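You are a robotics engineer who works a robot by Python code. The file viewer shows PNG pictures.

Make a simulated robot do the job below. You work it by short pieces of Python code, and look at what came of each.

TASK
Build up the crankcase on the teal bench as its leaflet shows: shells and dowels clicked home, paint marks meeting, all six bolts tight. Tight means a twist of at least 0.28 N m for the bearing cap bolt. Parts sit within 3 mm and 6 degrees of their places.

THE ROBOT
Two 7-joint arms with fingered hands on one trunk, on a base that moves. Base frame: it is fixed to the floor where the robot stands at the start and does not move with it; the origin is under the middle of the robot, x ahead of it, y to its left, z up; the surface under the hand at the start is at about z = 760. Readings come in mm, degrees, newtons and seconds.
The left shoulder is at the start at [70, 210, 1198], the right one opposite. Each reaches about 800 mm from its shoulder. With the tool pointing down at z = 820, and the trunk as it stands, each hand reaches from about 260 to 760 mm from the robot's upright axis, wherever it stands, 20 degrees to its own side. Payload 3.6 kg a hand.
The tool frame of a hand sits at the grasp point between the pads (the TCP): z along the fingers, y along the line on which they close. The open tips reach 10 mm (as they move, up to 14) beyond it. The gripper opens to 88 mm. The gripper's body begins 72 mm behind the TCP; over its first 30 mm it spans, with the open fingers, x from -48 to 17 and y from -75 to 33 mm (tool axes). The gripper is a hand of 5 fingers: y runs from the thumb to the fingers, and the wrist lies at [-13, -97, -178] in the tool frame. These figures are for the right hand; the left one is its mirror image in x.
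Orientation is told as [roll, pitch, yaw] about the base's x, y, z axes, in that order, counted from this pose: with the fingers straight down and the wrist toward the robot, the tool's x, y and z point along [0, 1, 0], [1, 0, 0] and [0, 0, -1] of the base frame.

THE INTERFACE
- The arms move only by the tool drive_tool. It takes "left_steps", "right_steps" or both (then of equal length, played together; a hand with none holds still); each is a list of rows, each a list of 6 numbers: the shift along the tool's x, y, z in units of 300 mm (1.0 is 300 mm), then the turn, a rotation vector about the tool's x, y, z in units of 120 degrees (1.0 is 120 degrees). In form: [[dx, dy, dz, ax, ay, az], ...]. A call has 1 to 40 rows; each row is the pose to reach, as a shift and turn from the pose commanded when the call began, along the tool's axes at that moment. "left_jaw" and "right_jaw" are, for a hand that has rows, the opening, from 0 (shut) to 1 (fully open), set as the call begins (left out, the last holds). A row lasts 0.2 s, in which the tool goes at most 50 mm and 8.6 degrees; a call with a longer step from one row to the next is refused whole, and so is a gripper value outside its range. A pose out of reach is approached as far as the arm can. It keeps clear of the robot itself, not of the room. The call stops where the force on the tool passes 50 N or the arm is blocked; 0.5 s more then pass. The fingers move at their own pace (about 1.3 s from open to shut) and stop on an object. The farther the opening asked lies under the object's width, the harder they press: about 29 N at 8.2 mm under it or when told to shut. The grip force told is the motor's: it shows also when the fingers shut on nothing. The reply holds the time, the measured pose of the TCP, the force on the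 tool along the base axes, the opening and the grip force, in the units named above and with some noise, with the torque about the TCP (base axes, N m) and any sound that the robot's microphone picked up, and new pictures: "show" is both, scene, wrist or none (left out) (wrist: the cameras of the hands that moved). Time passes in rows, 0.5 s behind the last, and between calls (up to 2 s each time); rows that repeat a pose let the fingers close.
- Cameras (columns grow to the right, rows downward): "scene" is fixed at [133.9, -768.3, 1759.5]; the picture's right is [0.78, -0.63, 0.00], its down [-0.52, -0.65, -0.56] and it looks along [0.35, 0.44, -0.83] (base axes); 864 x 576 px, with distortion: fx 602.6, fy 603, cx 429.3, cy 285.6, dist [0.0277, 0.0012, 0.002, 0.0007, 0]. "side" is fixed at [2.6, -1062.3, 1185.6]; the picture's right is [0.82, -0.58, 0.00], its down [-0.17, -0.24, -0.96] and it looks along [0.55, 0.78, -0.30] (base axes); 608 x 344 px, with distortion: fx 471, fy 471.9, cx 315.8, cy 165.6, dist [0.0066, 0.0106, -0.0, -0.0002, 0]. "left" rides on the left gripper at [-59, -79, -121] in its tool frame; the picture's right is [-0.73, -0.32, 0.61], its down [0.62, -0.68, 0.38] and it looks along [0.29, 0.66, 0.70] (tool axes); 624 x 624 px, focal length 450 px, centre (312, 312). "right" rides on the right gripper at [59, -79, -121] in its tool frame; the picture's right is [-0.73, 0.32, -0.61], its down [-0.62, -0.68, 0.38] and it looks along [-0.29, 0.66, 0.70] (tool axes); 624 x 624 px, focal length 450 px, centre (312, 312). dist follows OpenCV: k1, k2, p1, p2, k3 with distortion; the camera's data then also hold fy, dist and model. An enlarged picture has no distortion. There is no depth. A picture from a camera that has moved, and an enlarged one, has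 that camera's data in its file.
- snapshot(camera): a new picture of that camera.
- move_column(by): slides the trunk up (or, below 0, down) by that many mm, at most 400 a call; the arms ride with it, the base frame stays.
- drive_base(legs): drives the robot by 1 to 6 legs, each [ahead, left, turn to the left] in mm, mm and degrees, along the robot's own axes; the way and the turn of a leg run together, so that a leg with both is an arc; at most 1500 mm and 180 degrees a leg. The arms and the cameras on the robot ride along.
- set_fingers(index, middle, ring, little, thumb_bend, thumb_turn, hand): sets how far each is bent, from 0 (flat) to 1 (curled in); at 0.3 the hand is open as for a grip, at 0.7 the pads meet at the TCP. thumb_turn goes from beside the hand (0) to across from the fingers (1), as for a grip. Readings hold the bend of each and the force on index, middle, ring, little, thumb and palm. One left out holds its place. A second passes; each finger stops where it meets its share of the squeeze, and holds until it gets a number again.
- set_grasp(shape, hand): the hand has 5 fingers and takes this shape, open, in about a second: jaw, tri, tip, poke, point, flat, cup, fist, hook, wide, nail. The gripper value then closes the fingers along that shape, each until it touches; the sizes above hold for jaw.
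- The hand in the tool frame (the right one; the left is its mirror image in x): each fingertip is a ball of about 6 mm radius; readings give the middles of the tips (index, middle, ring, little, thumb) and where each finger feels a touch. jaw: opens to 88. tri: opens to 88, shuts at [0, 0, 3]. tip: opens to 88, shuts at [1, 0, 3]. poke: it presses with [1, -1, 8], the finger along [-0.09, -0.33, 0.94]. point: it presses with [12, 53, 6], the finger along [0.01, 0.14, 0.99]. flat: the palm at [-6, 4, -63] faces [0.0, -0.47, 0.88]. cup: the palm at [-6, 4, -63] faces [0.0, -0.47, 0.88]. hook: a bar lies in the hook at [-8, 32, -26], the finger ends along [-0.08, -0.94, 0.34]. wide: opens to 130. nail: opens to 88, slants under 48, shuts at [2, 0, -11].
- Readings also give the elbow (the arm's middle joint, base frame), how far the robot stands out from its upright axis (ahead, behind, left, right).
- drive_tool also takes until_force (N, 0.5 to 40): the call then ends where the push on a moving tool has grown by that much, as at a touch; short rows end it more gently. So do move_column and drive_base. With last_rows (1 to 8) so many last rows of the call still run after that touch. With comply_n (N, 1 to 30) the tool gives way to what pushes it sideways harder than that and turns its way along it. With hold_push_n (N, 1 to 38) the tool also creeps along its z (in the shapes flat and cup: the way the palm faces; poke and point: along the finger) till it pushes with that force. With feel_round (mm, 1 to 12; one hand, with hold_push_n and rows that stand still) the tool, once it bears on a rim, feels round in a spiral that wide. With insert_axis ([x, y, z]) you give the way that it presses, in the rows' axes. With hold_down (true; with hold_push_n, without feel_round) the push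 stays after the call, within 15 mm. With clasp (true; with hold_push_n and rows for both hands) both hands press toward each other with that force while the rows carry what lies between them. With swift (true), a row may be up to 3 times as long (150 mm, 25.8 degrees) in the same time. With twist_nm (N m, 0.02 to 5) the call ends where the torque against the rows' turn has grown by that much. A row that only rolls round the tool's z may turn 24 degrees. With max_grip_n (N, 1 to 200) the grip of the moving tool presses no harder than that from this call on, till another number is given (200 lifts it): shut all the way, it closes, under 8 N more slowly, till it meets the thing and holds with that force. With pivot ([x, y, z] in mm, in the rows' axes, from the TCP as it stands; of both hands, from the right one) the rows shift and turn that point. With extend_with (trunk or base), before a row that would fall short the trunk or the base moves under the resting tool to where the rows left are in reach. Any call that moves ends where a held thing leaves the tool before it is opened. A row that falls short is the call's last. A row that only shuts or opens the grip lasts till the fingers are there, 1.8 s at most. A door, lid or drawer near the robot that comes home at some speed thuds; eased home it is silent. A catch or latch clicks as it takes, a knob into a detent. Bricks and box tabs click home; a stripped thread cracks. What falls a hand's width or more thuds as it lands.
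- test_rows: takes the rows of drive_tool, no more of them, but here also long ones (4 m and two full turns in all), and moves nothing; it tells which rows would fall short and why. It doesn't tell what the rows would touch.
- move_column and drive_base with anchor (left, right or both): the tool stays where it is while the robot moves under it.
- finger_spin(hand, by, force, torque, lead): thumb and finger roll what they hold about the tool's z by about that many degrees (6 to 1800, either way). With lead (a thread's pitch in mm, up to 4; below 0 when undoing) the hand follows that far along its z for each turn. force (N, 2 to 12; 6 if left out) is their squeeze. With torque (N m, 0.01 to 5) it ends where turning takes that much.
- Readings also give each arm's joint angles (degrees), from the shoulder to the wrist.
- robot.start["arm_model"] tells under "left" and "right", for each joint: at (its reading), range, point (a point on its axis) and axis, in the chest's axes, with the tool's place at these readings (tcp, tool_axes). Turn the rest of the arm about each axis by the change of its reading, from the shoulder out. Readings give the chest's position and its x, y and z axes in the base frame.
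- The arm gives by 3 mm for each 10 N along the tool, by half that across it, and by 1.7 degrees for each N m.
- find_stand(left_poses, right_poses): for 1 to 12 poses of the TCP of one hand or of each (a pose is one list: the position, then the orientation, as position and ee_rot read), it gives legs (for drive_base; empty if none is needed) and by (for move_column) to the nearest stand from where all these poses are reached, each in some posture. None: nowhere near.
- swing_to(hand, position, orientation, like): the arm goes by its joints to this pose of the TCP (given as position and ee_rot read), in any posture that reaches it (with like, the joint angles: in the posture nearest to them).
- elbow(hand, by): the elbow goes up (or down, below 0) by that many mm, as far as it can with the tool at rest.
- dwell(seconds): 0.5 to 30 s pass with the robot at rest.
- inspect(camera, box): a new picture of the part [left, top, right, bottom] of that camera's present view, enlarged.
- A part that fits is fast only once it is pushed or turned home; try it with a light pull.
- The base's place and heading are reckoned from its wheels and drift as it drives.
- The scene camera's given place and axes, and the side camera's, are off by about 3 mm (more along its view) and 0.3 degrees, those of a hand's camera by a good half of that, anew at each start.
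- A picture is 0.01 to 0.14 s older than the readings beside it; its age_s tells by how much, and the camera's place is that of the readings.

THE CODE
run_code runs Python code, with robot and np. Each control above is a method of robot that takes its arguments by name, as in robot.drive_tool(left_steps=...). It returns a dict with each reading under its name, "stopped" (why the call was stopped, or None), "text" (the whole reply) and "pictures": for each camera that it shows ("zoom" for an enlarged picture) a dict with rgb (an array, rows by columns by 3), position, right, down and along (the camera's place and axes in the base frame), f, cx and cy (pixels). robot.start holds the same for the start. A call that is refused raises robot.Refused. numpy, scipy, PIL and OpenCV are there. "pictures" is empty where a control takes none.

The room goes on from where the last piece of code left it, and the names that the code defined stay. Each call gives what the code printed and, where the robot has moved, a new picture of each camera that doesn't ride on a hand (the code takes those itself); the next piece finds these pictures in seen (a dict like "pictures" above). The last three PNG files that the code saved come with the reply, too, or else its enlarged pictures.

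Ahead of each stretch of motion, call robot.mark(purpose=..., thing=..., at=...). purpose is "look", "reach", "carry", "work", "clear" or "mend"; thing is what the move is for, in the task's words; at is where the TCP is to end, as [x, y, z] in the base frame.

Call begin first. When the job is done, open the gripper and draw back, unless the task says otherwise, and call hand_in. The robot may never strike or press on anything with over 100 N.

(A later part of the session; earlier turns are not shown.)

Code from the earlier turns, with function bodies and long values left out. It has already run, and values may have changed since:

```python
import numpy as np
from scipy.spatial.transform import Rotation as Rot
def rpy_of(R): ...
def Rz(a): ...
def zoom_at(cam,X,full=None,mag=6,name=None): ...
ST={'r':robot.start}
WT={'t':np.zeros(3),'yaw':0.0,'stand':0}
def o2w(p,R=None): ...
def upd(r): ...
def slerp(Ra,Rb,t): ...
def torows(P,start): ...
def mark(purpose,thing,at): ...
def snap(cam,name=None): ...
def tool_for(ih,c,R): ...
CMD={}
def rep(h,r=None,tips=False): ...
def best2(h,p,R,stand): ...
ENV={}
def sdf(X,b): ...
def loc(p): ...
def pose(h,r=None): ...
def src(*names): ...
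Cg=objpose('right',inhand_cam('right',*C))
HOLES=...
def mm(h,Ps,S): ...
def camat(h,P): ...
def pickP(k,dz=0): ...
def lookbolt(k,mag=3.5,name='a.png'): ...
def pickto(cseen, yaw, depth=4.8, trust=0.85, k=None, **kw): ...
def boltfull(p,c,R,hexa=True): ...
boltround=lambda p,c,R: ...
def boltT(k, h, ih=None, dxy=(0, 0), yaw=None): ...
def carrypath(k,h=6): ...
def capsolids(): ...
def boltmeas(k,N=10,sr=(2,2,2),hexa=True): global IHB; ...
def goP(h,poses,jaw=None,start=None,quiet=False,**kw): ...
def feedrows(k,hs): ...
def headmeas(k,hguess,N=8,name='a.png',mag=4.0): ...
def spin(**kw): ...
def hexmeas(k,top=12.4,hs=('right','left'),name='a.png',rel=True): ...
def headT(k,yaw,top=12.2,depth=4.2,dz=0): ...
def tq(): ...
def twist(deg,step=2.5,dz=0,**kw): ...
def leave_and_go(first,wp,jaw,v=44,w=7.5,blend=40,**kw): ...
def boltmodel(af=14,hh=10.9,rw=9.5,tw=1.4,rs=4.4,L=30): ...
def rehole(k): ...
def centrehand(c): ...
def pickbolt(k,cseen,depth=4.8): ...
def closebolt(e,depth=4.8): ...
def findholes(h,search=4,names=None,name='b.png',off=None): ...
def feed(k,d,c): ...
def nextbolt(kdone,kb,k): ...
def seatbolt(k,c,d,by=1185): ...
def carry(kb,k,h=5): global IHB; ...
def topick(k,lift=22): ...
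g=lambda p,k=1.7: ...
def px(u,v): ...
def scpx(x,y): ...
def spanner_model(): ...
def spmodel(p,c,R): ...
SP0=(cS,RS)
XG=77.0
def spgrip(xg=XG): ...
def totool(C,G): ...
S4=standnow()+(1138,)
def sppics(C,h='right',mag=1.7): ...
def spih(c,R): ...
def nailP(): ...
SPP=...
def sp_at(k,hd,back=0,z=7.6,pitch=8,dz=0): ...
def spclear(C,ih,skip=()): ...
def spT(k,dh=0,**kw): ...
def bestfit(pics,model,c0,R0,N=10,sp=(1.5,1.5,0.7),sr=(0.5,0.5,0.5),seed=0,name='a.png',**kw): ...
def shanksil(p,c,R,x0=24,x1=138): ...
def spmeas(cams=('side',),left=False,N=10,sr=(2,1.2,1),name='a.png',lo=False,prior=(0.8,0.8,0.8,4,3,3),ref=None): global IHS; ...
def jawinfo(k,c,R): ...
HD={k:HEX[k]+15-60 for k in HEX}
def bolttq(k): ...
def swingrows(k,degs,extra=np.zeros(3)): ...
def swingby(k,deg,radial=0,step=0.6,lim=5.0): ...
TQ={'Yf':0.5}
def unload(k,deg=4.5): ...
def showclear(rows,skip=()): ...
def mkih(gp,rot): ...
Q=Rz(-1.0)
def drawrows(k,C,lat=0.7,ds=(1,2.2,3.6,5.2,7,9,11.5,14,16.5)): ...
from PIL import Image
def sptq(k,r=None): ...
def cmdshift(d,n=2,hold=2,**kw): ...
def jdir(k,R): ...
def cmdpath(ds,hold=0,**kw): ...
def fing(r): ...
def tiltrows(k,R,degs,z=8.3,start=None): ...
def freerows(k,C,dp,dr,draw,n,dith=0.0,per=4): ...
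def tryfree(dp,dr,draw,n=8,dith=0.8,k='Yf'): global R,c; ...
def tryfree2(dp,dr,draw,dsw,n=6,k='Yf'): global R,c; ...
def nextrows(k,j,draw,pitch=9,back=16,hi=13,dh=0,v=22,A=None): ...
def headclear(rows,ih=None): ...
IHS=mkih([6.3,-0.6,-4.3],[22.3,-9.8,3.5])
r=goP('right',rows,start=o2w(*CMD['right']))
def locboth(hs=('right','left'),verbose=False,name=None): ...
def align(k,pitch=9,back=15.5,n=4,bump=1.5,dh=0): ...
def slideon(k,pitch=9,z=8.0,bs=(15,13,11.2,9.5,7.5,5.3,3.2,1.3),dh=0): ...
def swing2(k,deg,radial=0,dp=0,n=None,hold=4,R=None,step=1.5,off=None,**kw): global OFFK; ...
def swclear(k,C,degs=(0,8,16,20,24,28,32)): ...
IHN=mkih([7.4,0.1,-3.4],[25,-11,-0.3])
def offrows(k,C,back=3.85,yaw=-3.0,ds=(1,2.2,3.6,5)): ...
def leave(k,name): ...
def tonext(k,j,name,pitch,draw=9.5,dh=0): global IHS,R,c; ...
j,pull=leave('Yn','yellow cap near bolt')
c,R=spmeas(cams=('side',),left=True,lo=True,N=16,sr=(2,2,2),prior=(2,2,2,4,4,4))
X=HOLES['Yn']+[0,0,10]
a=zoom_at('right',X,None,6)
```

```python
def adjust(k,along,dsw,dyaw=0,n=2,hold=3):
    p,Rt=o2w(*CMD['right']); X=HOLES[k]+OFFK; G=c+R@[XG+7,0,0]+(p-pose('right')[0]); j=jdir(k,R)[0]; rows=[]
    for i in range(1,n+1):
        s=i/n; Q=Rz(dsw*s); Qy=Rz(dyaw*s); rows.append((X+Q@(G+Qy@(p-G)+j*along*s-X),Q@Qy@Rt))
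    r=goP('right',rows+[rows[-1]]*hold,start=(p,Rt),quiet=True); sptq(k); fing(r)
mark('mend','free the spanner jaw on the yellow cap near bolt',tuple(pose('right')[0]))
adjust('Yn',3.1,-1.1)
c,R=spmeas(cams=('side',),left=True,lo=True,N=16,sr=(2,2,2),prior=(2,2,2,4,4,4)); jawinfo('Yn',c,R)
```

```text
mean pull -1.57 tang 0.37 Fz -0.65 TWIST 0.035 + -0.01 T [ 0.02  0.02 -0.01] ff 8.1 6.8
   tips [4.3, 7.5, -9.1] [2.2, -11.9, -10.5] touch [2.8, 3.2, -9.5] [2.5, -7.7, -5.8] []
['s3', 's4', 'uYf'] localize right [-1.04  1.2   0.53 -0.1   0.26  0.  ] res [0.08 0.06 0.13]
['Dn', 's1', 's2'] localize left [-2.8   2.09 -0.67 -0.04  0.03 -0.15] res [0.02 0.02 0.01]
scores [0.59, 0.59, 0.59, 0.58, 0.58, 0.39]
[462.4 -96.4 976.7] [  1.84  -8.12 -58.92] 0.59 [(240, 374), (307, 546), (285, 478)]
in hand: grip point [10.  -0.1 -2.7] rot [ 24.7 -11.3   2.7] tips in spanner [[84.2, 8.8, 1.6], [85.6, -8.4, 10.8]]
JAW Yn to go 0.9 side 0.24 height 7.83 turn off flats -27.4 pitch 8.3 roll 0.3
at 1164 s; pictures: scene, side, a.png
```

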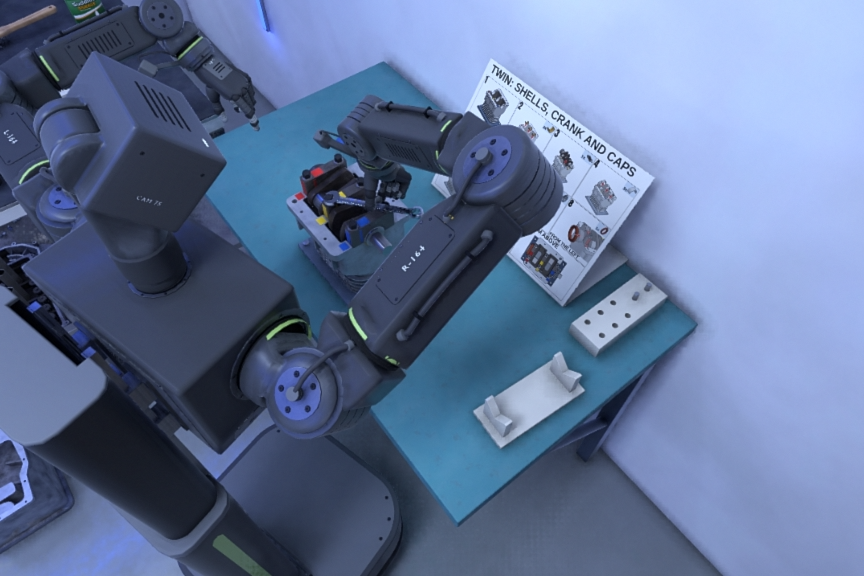

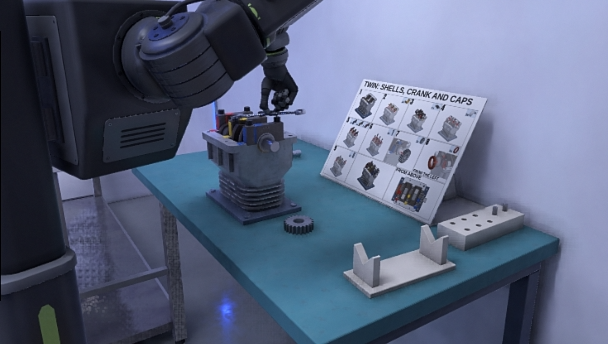

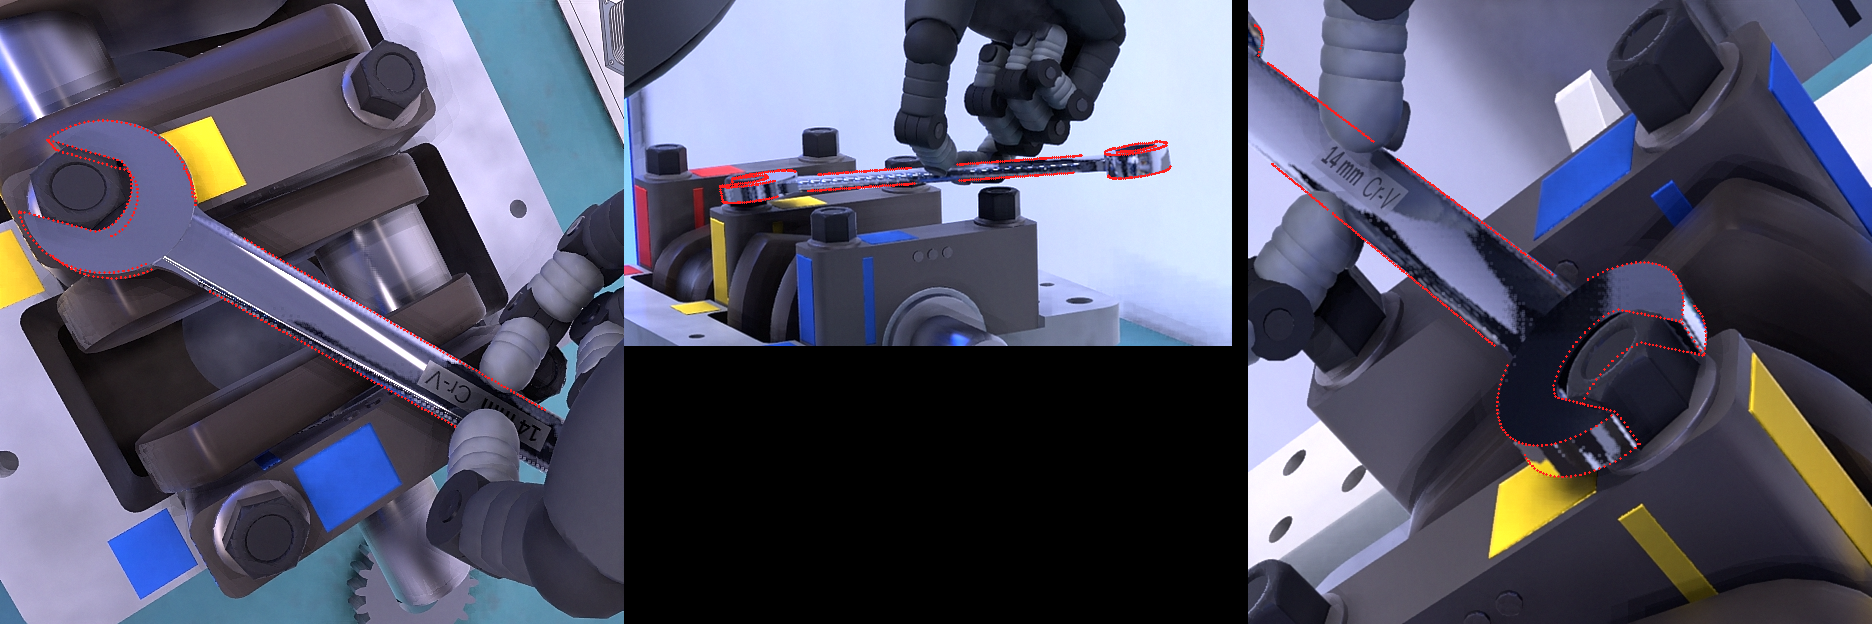

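```python
def drawtry(k,ds=(0.8,1.6,2.4,3.2,4.0,4.8),dyaw=-2.5,dsw=0,hold=3):
    p,Rt=o2w(*CMD['right']); X=HOLES[k]+OFFK; G=c+R@[XG+7,0,0]+(p-pose('right')[0]); j=jdir(k,R)[0]; rows=[]
    for i,d in enumerate(ds):
        s=min(1,(i+1)/2); Q=Rz(dsw*s); Qy=Rz(dyaw*s); rows.append((X+Q@(G+Qy@(p-G)-j*d-X),Q@Qy@Rt))
    r=goP('right',rows+[rows[-1]]*hold,start=(p,Rt),quiet=True); sptq(k); fing(r); return j
j=drawtry('Yn')
c,R=spmeas(cams=('side',),left=True,lo=True,N=16,sr=(2,2,2),prior=(2,2,2,4,4,4)); jawinfo('Yn',c,R)
```

```text
mean pull 4.36 tang -0.05 Fz -1.49 TWIST -0.005 + 0.02 T [-0.06 -0.01  0.02] ff 8.7 6.3
   tips [4.1, 8.5, -10.4] [3.3, -11.1, -10.8] touch [3.9, 4.2, -7.3] [0.0, -6.7, -4.5] []
['s3', 's4'] localize right [-1.23  1.33 -0.67 -0.02  0.02  0.06] res [0.02 0.02]
['Dn', 's1', 's2'] localize left [-3.35  2.88 -1.03 -0.02  0.04 -0.23] res [0.02 0.01 0.01]
scores [0.62, 0.56, 0.56, 0.53, 0.37, 0.36]
[462.4 -96.6 976.6] [  1.77  -7.94 -58.31] 0.62 [(250, 365), (313, 547), (301, 470)]
in hand: grip point [11.8 -0.3 -1.5] rot [ 24.  -12.3   5.6] tips in spanner [[87.2, 10.1, 3.0], [86.2, -7.6, 11.6]]
JAW Yn to go 1.1 side 0.04 height 7.77 turn off flats -26.8 pitch 8.1 roll 0.4
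at 1166 s; pictures: scene, side, a.png
```

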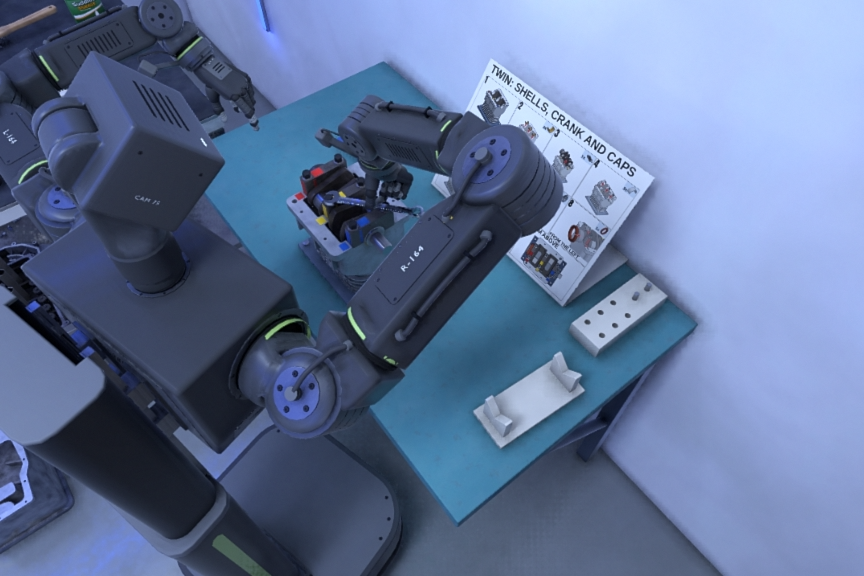

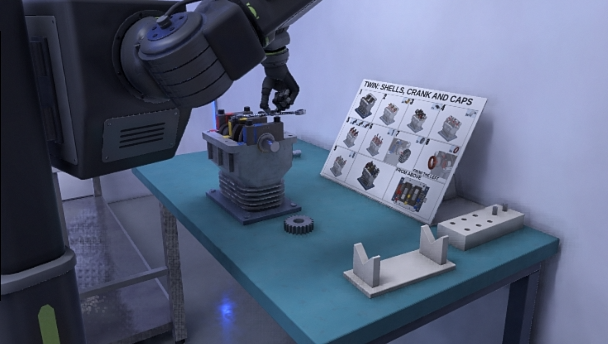

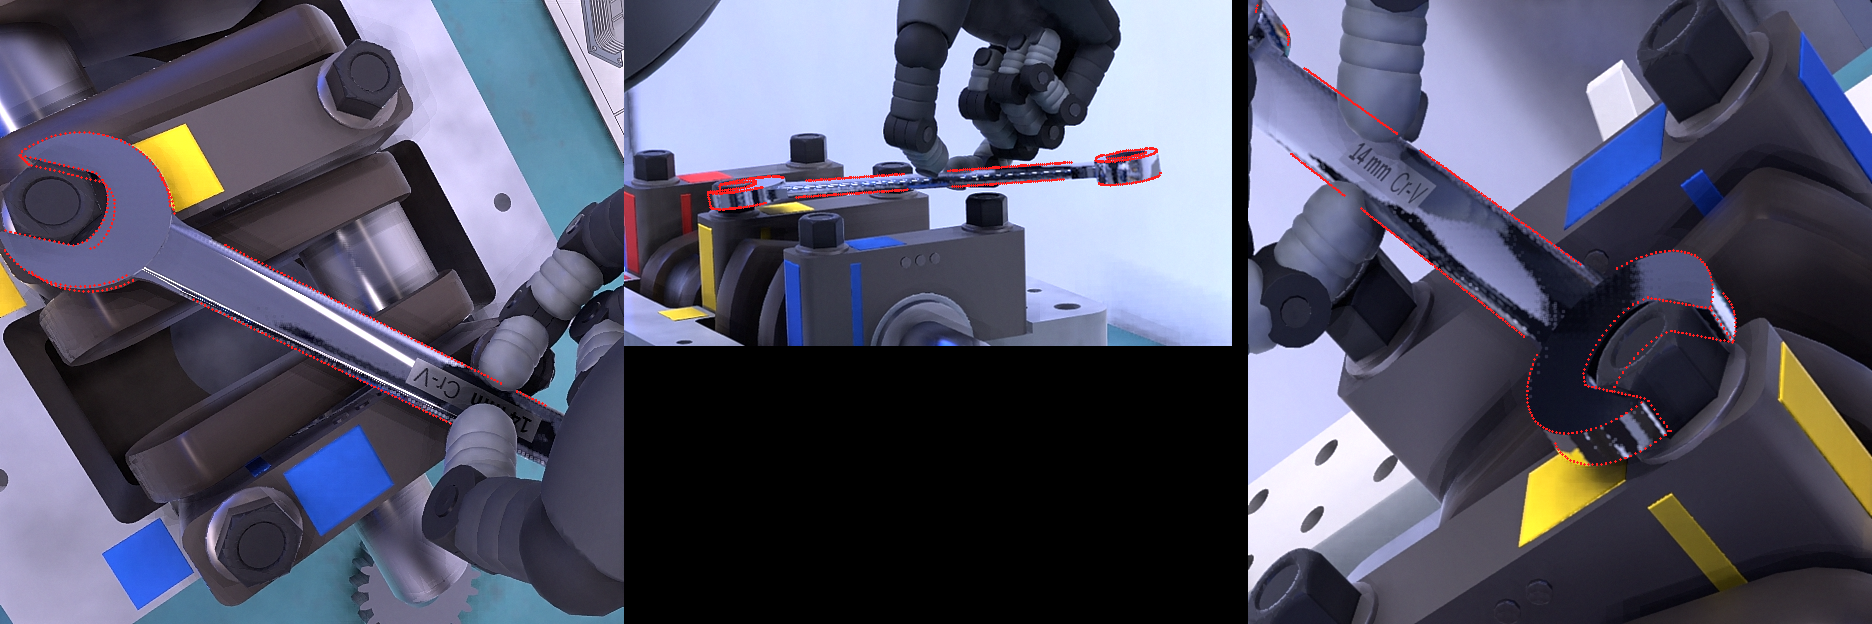

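```python
def rock(k,seq,draw,hold=3,step=1.4):
    p,Rt=o2w(*CMD['right']); X=HOLES[k]+OFFK; j,u,tn=jdir(k,R); A=[]; a0=0
    for a in seq:
        n=int(np.ceil(abs(a-a0)/step)); A+=list(np.linspace(a0,a,n+1)[1:]); A.append(a); a0=a
    rows=[(X+Rz(a)@(p+u*draw*(i+1)/len(A)-X),Rz(a)@Rt) for i,a in enumerate(A)]
    r=goP('right',rows+[rows[-1]]*(hold-1),start=(p,Rt),quiet=True); sptq(k); fing(r)
rock('Yn',[-2.6,1.4,-2.6,1.4,0],1.2)
c,R=spmeas(cams=('side',),left=True,lo=True,N=16,sr=(2,2,2),prior=(2,2,2,4,4,4)); jawinfo('Yn',c,R)
```

```text
mean pull 1.65 tang 1.31 Fz -1.06 TWIST 0.126 + -0.01 T [-0.01  0.   -0.01] ff 6.8 4.0
   tips [2.7, 5.5, -9.6] [3.3, -6.3, -13.8] touch [-0.1, 2.3, -5.5] [-0.4, 0.5, -8.4] []
['s3', 's4', 'uYn'] localize right [-2.43  1.32  0.44 -0.15  0.04 -0.11] res [0.06 0.04 0.08]
['Dn', 's1', 's2'] localize left [-3.34  2.97 -1.04 -0.03  0.04 -0.23] res [0.02 0.01 0.01]
scores [0.62, 0.57, 0.52, 0.51, 0.45, 0.43]
[462.3 -96.5 976.7] [  1.92  -7.54 -60.14] 0.63 [(247, 355), (332, 556), (300, 467)]
in hand: grip point [13.2 -2.6  0.3] rot [ 24.4 -11.1   4.1] tips in spanner [[89.8, 9.8, 3.8], [89.2, 0.9, 12.7]]
JAW Yn to go 0.8 side 0.19 height 7.86 turn off flats -28.6 pitch 7.8 roll 0.1
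at 1170 s; pictures: scene, side, a.png
```

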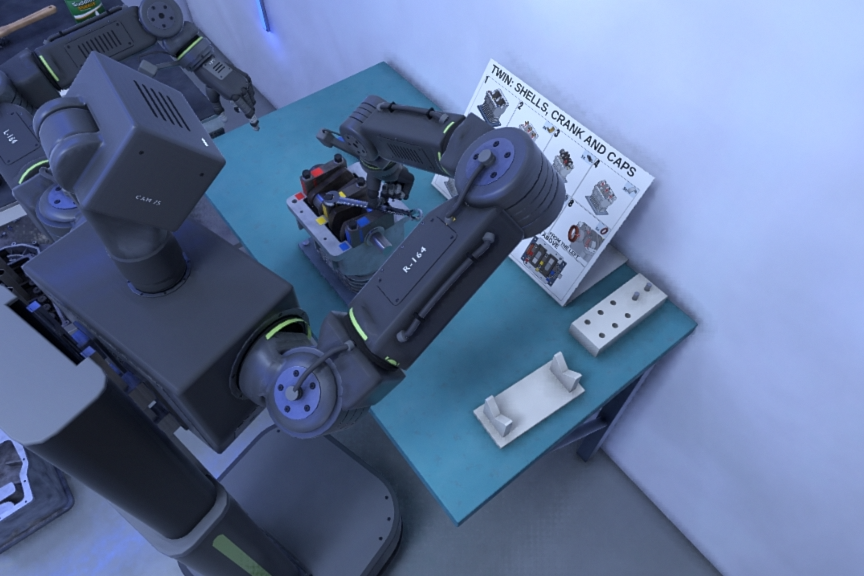

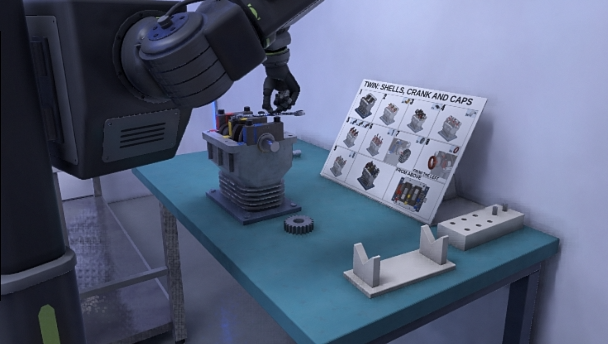

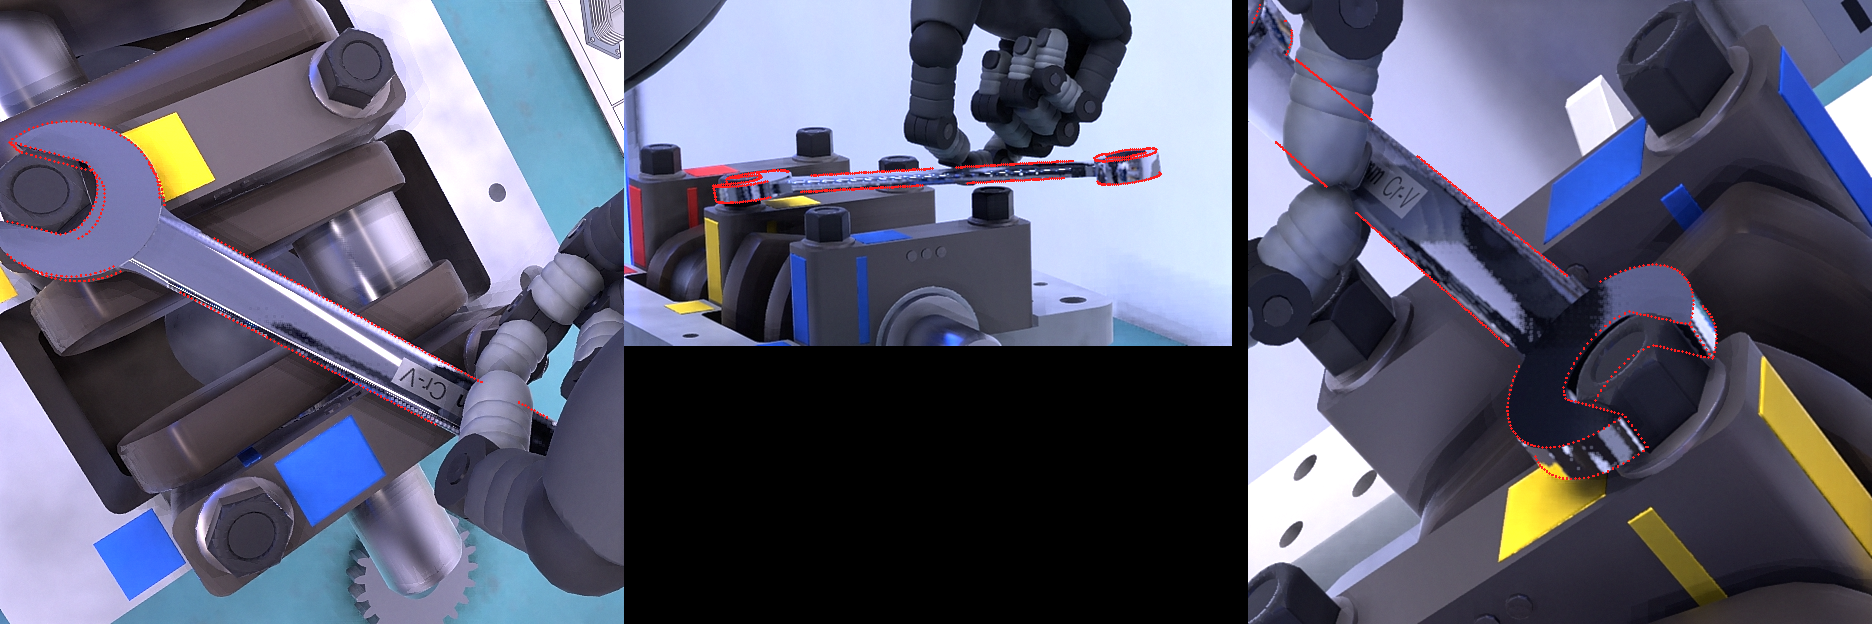

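```python
p,Rt=o2w(*CMD['right']); S=nailP(); X_=pose('right')[0]+S[:,:3]@Rt.T; print('hBf clearance',(sdf(X_,ENV['hBf'])-S[:,3]).min().round(1))
Cprev=(c,R)
mark('mend','spanner: let its handle settle on the blue cap, to grip anew',tuple(p+[0,0,9]))
r=cmdpath([[0,0,z] for z in (1,2.5,4.5,7,9)],right_jaw=0.25); rep('right'); fing(r)
j,u,tn=jdir('Yn',R); Q=Rot.from_rotvec(np.radians(-11)*np.cross([0,0,1],j)).as_matrix(); Xp=HOLES['Yn']+[0,0,8]
Cg=(Xp+Q@(c-Xp),Q@R)
def spfix(C0,N=16,sr=(2,2,2),prior=(2,2,2,4,4,4),hands=('right',),name='a.png'):
    f=snap('right'); pics=[loc(zoom_at('right',C0[0]+C0[1]@[45,0,0],f,1.6)),zoom_at('side',C0[0]+C0[1]@[XG,0,0],None,6)]
    fl=snap('left'); X=C0[0]+C0[1]@[22,0,0]; pics.append(loc(zoom_at('left',X,fl,float(np.clip(np.linalg.norm(X-fl['position'])/70,2,6)))))
    c,R,s,n=bestfit(pics,spmodel,*C0,N=N,sp=(0.6,0.6,0.6),sr=sr,prior=prior,piv=(0,0,0),hands=hands,name=name,gain=1.5,win=(2.5,1.5,1.0,0.6),extra=capsolids())
    print(c.round(1),Rot.from_matrix(R).as_euler('xyz',degrees=True),round(s,2),n); return c,R
locboth(); c,R=spfix(Cg,N=20,sr=(1.5,3,1.5)); jawinfo('Yn',c,R)
```

```text
hBf clearance 5.0
t=1172.2 right p=[ 509.87 -176.26  993.57] rpy=[ 1.52 22.3  22.48] F=[ 0.1 -0.5  0.8] T=[ 0.03 -0.01  0.02] w=22.0 g=0.1 ff=[0.1, 0.0, 0.0, 0.0, 0.1, 0.0] q=[124.8, 17.8, -117.2, 111.3, 102.2, -61.1, 79.3] cz=1139.3
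Traceback (most recent call last):
  File "code385", line 4, in <module>
    r=cmdpath([[0,0,z] for z in (1,2.5,4.5,7,9)],right_jaw=0.25); rep('right'); fing(r)
                                                                                ~~~~^^^
  File "code361", line 4, in fing
    def fing(r): print('   tips',r['right_fingertips'][0],r['right_fingertips'][4],'touch',r['right_touch'][0],r['right_touch'][4],[l for l in r['text'].split('\n') if 'heard' in l or 'stopped' in l])
                                                                                           ~^^^^^^^^^^^^^^^
KeyError: 'right_touch'
at 1172 s; pictures: scene, side
```

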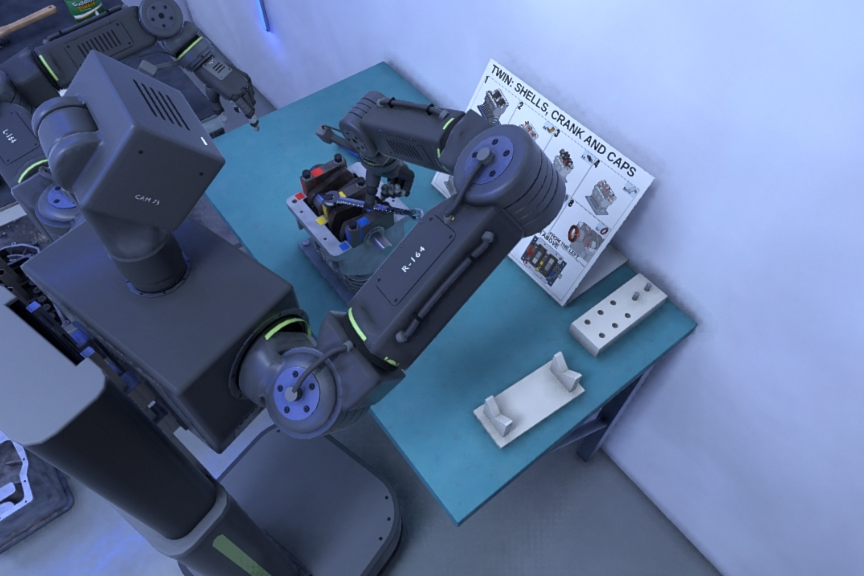

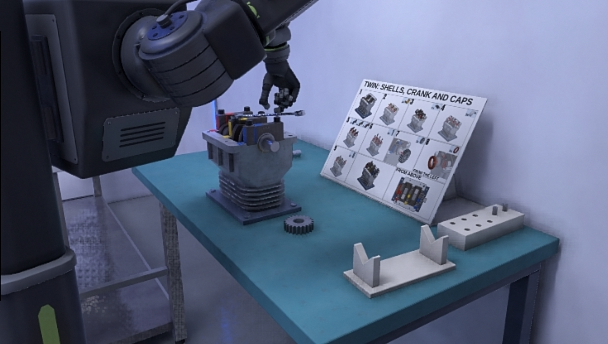

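```python
def fing(r): 
    t=r.get('right_touch',[None]*5); print('   tips',r['right_fingertips'][0],r['right_fingertips'][4],'touch',t[0],t[4],[l for l in r['text'].split('\n') if 'heard' in l or 'stopped' in l])
fing(ST['r'])
def spfix(C0,N=16,sr=(2,2,2),prior=(2,2,2,4,4,4),hands=('right',),name='a.png'):
    f=snap('right'); pics=[loc(zoom_at('right',C0[0]+C0[1]@[45,0,0],f,1.6)),zoom_at('side',C0[0]+C0[1]@[XG,0,0],None,6)]
    fl=snap('left'); X=C0[0]+C0[1]@[22,0,0]; pics.append(loc(zoom_at('left',X,fl,float(np.clip(np.linalg.norm(X-fl['position'])/70,2,6)))))
    c,R,s,n=bestfit(pics,spmodel,*C0,N=N,sp=(0.6,0.6,0.6),sr=sr,prior=prior,piv=(0,0,0),hands=hands,name=name,gain=1.5,win=(2.5,1.5,1.0,0.6),extra=capsolids())
    print(c.round(1),Rot.from_matrix(R).as_euler('xyz',degrees=True),round(s,2),n); return c,R
locboth(); c,R=spfix(Cprev,N=20,sr=(1.5,2,1.5)); jawinfo('Yn',c,R)
```

```text
tips [2.2, 16.4, -10.5] [2.1, -17.5, -11.5] touch None None []
['s3', 's4', 'uYn'] localize right [-2.03  1.01  1.18 -0.15  0.03 -0.11] res [0.06 0.05 0.08]
['Dn', 's1', 's2'] localize left [-3.26  2.91 -1.04 -0.02  0.04 -0.24] res [0.02 0.02 0.01]
scores [0.65, 0.65, 0.65, 0.65, 0.65, 0.65]
[462.3 -96.5 976.8] [  1.7   -7.23 -59.49] 0.65 [(262, 392), (356, 575), (344, 512)]
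JAW Yn to go 0.9 side 0.09 height 7.98 turn off flats -28.0 pitch 7.4 roll 0.2
at 1172 s; pictures: a.png
```

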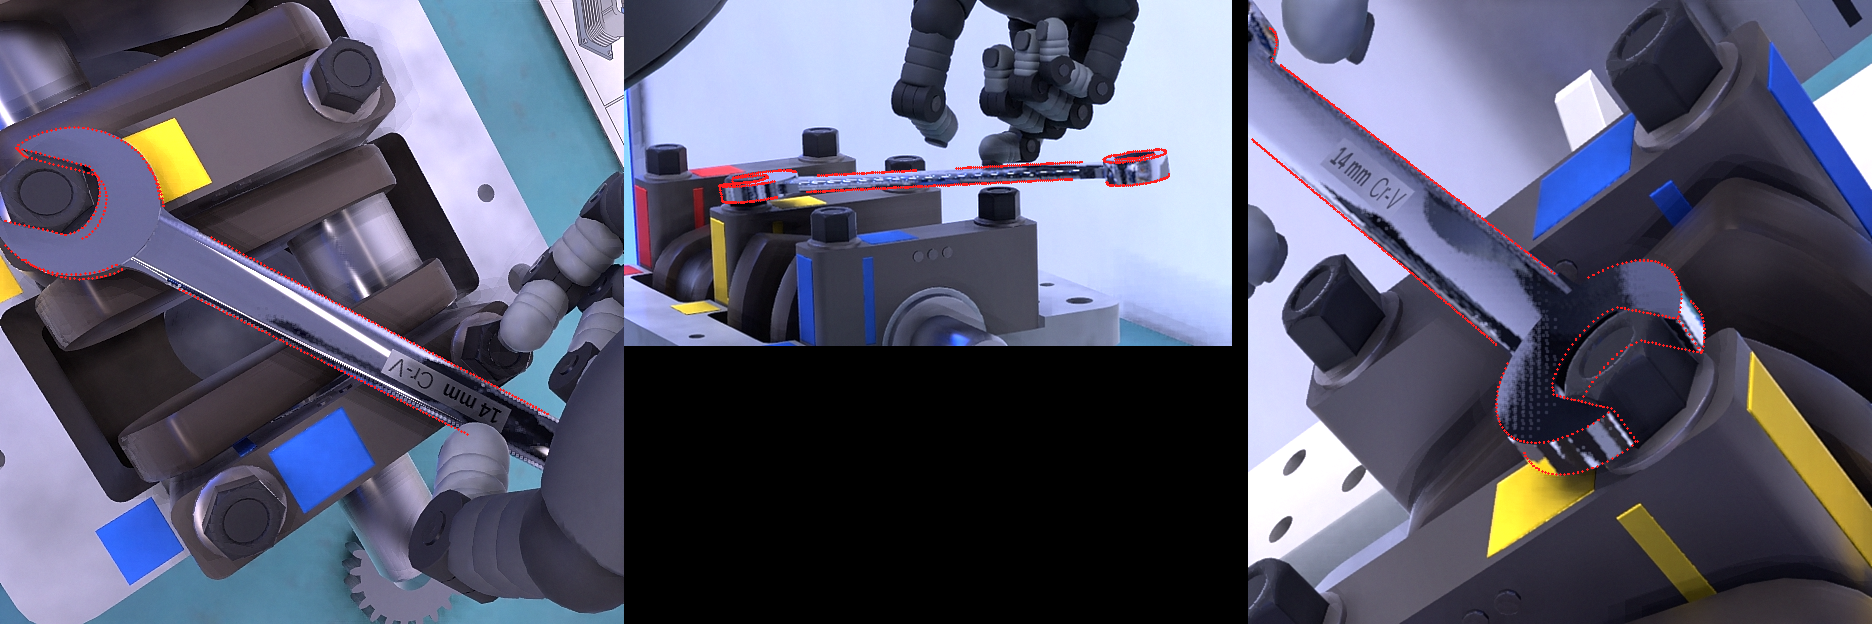

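```python
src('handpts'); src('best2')
IHT=mkih([-1,0,1.5],[0,0,0])
def triP(op=12):
    S=[]; y=op/2+6
    def seg(a,b,r0,r1,n=4): S.extend([list(np.array(a,float)+(np.array(b,float)-a)*t)+[r0+(r1-r0)*t] for t in np.linspace(0,1,n)])
    for x in (5,-9): seg([x,y,3],[x,y+12,-16],6.3,8); seg([x,y+12,-16],[x,y+22,-38],8,8.5); seg([x,y+22,-38],[x,22,-68],8.5,8.5)
    seg([0,-y,3],[0,-y-10,-18],6.5,9); seg([0,-y-10,-18],[0,-32,-48],9,10); seg([0,-33,-45],[0,-30,-75],14,14,3)
    for x,z in((-22,-36),(-34,-42)): seg([x,0,z-5],[x,26,z],8,8)
    for x in(-35,-14,6): seg([x,18,-68],[x,-45,-108],15,15,5)
    seg([-13,-97,-178],[-13,-48,-113],46,46,4); S.append([-13,-97,-178,56]); S.append([62.5,-87,-129,20])
    return np.array(S,float)
HP={'f':triP}
def spclear(C,ih,skip=()):
    T=tool_for(ih,*C); S=HP['f'](); X=T[0]+S[:,:3]@T[1].T; Y=C[0]+SPP[:,:3]@C[1].T
    a=min((round(float((sdf(X,b)-S[:,3]).min()),1),k) for k,b in ENV.items() if k not in skip); b=min((round(float((sdf(Y,b)-SPP[:,3]).min()),1),k) for k,b in ENV.items() if k not in skip)
    return a,b
T=tool_for(IHT,c,R); print('now',T[0].round(1),rpy_of(T[1]),spclear((c,R),IHT,('hYn',)),best2('right',*T,S4)[:2])
for k,pitch in (('Rn',11),('Rf',5),('Bf',5),('Bn',7)):
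    C0=sp_at(k,HD[k],pitch=pitch,z=8,back=2.5); cl=[];ms=[]
    for a in (0,8,16,24,32):
        Q=Rz(-a); X=HOLES[k]; Cc=(X+Q@(C0[0]-X),Q@C0[1]); cl.append(spclear(Cc,IHT,skip=('h'+k,)))
        if a in(0,32): b=best2('right',*tool_for(IHT,*Cc),S4); ms.append((round(float(b[0]),1),b[1].round(0).tolist()))
    b=best2('right',*tool_for(IHT,*sp_at(k,HD[k],pitch=pitch,z=8,back=17,dz=10)),S4)
    print(k,'hand',min(x[0] for x in cl),'spanner',min(x[1] for x in cl),ms,round(b[0],1))
print(SP0); T=tool_for(IHT,SP0[0]+[0,0,6],SP0[1]); print(best2('right',*T,S4)[:2])
```

```text
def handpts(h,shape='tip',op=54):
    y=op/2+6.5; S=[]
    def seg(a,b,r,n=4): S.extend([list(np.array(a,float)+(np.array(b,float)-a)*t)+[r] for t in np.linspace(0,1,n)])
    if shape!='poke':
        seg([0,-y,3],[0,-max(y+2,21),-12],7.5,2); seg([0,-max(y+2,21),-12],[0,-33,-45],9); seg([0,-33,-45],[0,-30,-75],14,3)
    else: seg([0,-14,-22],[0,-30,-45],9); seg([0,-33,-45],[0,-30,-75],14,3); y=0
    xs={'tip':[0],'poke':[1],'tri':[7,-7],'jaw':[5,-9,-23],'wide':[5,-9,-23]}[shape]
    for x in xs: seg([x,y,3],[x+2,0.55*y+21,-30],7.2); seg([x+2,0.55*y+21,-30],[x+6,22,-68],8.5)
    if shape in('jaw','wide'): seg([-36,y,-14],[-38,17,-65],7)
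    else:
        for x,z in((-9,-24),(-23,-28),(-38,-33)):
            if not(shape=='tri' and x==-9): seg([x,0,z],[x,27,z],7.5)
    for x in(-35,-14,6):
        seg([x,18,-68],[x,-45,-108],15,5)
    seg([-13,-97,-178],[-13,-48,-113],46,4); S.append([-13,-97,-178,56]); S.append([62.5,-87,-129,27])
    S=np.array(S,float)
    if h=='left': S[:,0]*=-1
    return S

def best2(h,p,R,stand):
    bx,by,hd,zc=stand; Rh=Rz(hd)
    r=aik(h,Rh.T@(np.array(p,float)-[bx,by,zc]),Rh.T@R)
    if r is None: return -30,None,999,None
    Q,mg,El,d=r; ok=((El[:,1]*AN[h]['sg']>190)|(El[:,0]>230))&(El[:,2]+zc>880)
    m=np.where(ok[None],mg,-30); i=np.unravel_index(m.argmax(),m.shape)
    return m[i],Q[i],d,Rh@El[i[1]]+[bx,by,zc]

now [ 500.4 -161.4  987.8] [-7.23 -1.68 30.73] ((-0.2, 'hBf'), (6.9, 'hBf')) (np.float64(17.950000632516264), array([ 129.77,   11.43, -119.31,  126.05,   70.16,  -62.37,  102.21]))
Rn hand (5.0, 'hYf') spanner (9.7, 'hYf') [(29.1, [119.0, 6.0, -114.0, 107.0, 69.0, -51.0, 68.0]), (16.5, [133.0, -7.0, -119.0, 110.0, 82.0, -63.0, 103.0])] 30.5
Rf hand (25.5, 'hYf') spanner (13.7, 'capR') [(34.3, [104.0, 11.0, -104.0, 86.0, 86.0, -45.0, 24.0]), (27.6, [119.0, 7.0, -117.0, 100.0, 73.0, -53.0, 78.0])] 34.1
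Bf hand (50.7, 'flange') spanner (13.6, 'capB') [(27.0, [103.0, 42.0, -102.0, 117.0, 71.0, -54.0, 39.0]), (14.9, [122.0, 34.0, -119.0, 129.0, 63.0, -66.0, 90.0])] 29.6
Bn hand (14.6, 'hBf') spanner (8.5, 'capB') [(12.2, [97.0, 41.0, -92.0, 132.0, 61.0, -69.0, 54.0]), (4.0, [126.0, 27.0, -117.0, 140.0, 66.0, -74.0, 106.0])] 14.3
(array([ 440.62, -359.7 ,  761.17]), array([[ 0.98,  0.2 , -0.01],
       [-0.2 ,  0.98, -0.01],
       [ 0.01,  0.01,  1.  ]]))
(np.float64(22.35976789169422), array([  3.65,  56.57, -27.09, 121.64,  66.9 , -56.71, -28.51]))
at 1172 s; pictures: none, as the robot has not moved
```

```python
IHT=mkih([-7,0,1.5],[0,0,0]); CS=(c,R)
T=tool_for(IHT,*CS); print(spclear(CS,IHT,('hYn',)))
p,Rt=pose('right'); Hov=(T[0]-T[1][:,2]*24,T[1])
mark('mend','spanner: grip anew with three fingers',tuple(T[0]))
rows=[(p+(Hov[0]-p)*s+[0,0,5*np.sin(np.pi*min(1,s*1.0))+h_],slerp(Rt,Hov[1],a)) for s,a,h_ in ((0.15,0.05,1),(0.4,0.25,1),(0.65,0.5,0),(0.85,0.75,0),(0.96,0.93,0),(1,1,0))]
r=goP('right',rows)
r=upd(robot.set_grasp(shape='tri',hand='right')); print(r['right_fingertips'],r['right_gripper_width'],r['right_finger forces'])
locboth(); c,R=spfix(CS,N=8,sr=(1,1,1)); jawinfo('Yn',c,R)
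```

```text
((1.1, 'hBf'), (6.9, 'hBf'))
t=1173.9 right p=[ 497.27 -155.9  1010.75] rpy=[-7.01 -1.87 30.72] F=[ 0.4 -0.4 -0.5] T=[-0.02 -0.01  0.01] w=22.0 g=0.0 ff=[0.0, 0.0, 0.0, 0.0, 0.0, 0.0] q=[132.6, 11.5, -116.4, 125.2, 74.9, -62.8, 99.8] cz=1137.2
[[5.7, 48.7, 2.6], [-6.6, 43.5, 4.3], [-21.6, -6.0, -48.2], [-30.1, -7.4, -52.8], [0.1, -48.4, 1.9]] 79.4 [0.1, 0.0, 0.1, 0.0, 0.0, 0.0]
['s3', 's4', 'uYf', 'uBf'] localize right [-1.96  1.97  0.86 -0.12  0.32  0.04] res [0.06 0.07 0.08 0.03]
['Dn', 's1', 's2'] localize left [-3.34  2.87 -1.05 -0.02  0.04 -0.22] res [0.03 0.02 0.01]
scores [0.54, 0.54, 0.54, 0.53, 0.53, 0.49]
[462.6 -96.4 976.9] [  1.8   -7.19 -59.57] 0.54 [(180, 396), (322, 597), (320, 515)]
JAW Yn to go 1.0 side 0.38 height 8.09 turn off flats -28.0 pitch 7.4 roll 0.1
at 1175 s; pictures: scene, side, a.png
```

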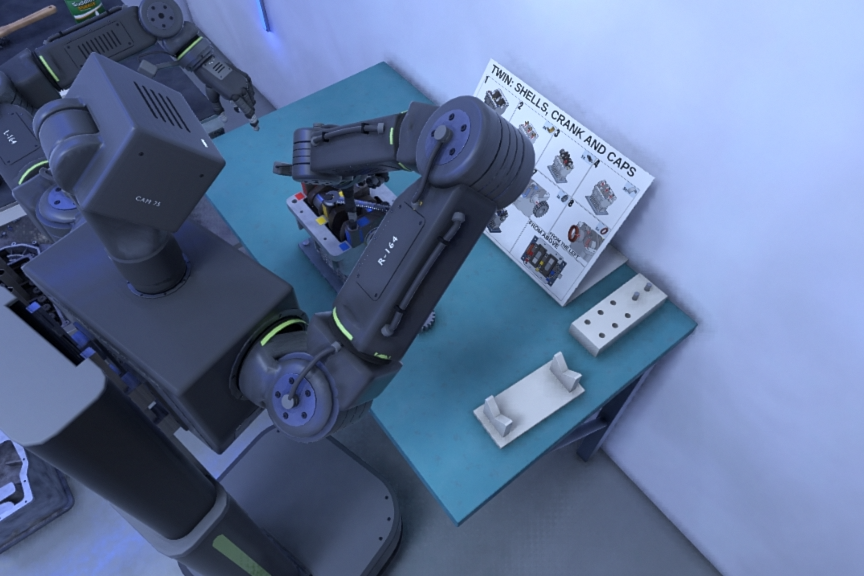

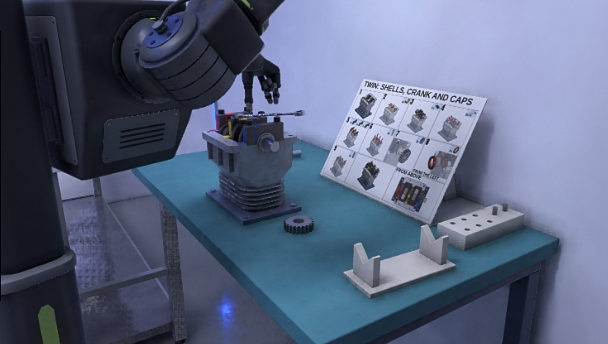

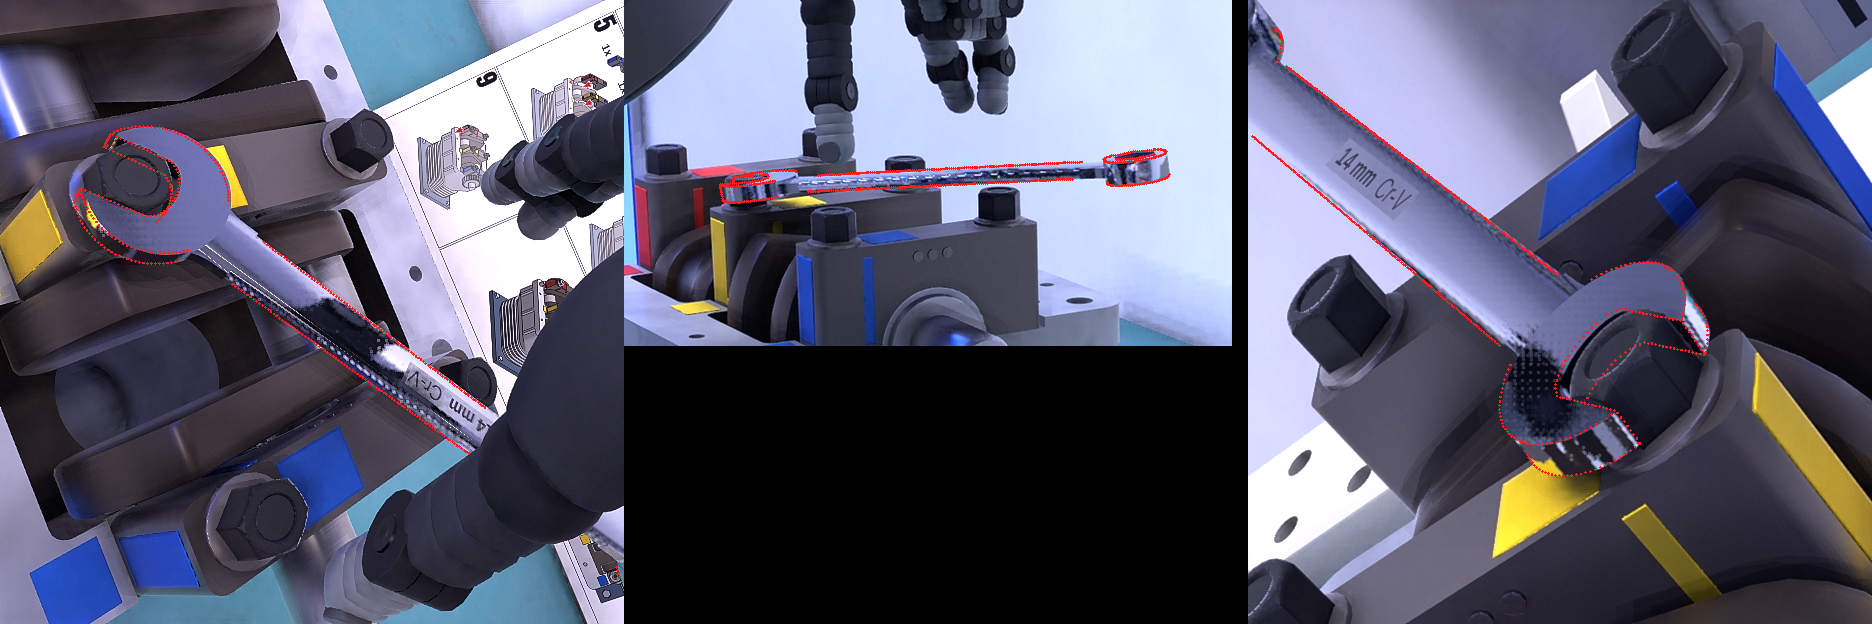

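```python
T=tool_for(IHT,*CS)
rows=[(T[0]-T[1][:,2]*d,T[1]) for d in (23,21,18,14,9,5,2,0.5)]
r=goP('right',rows,jaw=22/88,until_force=4); print(r['right_fingertips'])
locboth(); c,R=spfix(CS,N=8,sr=(1,1,1)); jawinfo('Yn',c,R)
def tipsin(c,R):
    p,Rt=pose('right'); tp=(p+np.array(ST['r']['right_fingertips'])[[0,1,4]]@Rt.T-c)@R; print('   index, middle, thumb in spanner',tp.round(1).tolist()); return tp
tipsin(c,R)
```

```text
t=1177.3 right p=[ 499.93 -156.78  986.88] rpy=[-7.42 -1.94 30.75] F=[-0.2  0.5 -0.3] T=[-0.02 -0.01 -0.03] w=22.8 g=0.0 ff=[0.2, 0.1, 0.0, 0.0, 0.0, 0.0] q=[129.8, 10.1, -118.5, 125.4, 70.4, -63.0, 102.9] cz=1137.2
[[7.8, 16.6, 3.9], [-7.7, 17.2, 3.4], [-20.9, -5.8, -46.4], [-30.1, -7.4, -52.8], [0.4, -17.2, 2.1]]
['s3', 'uYf', 'uRf'] localize right [-2.33  2.08  1.47 -0.03  0.3  -0.  ] res [0.13 0.06 0.06]
['Dn', 's1', 's2'] localize left [-3.34  2.82 -1.05 -0.02  0.04 -0.22] res [0.03 0.02 0.01]
scores [0.51, 0.51, 0.5, 0.5, 0.48, 0.46]
[462.6 -96.4 976.9] [  1.8   -7.16 -59.62] 0.51 [(104, 346), (291, 552), (328, 509)]
JAW Yn to go 1.0 side 0.37 height 8.09 turn off flats -28.1 pitch 7.4 roll 0.1
   index, middle, thumb in spanner [[61.6, 17.3, -1.7], [77.1, 17.9, -1.2], [69.0, -16.5, 0.2]]
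at 1177 s; pictures: scene, side, a.png
```

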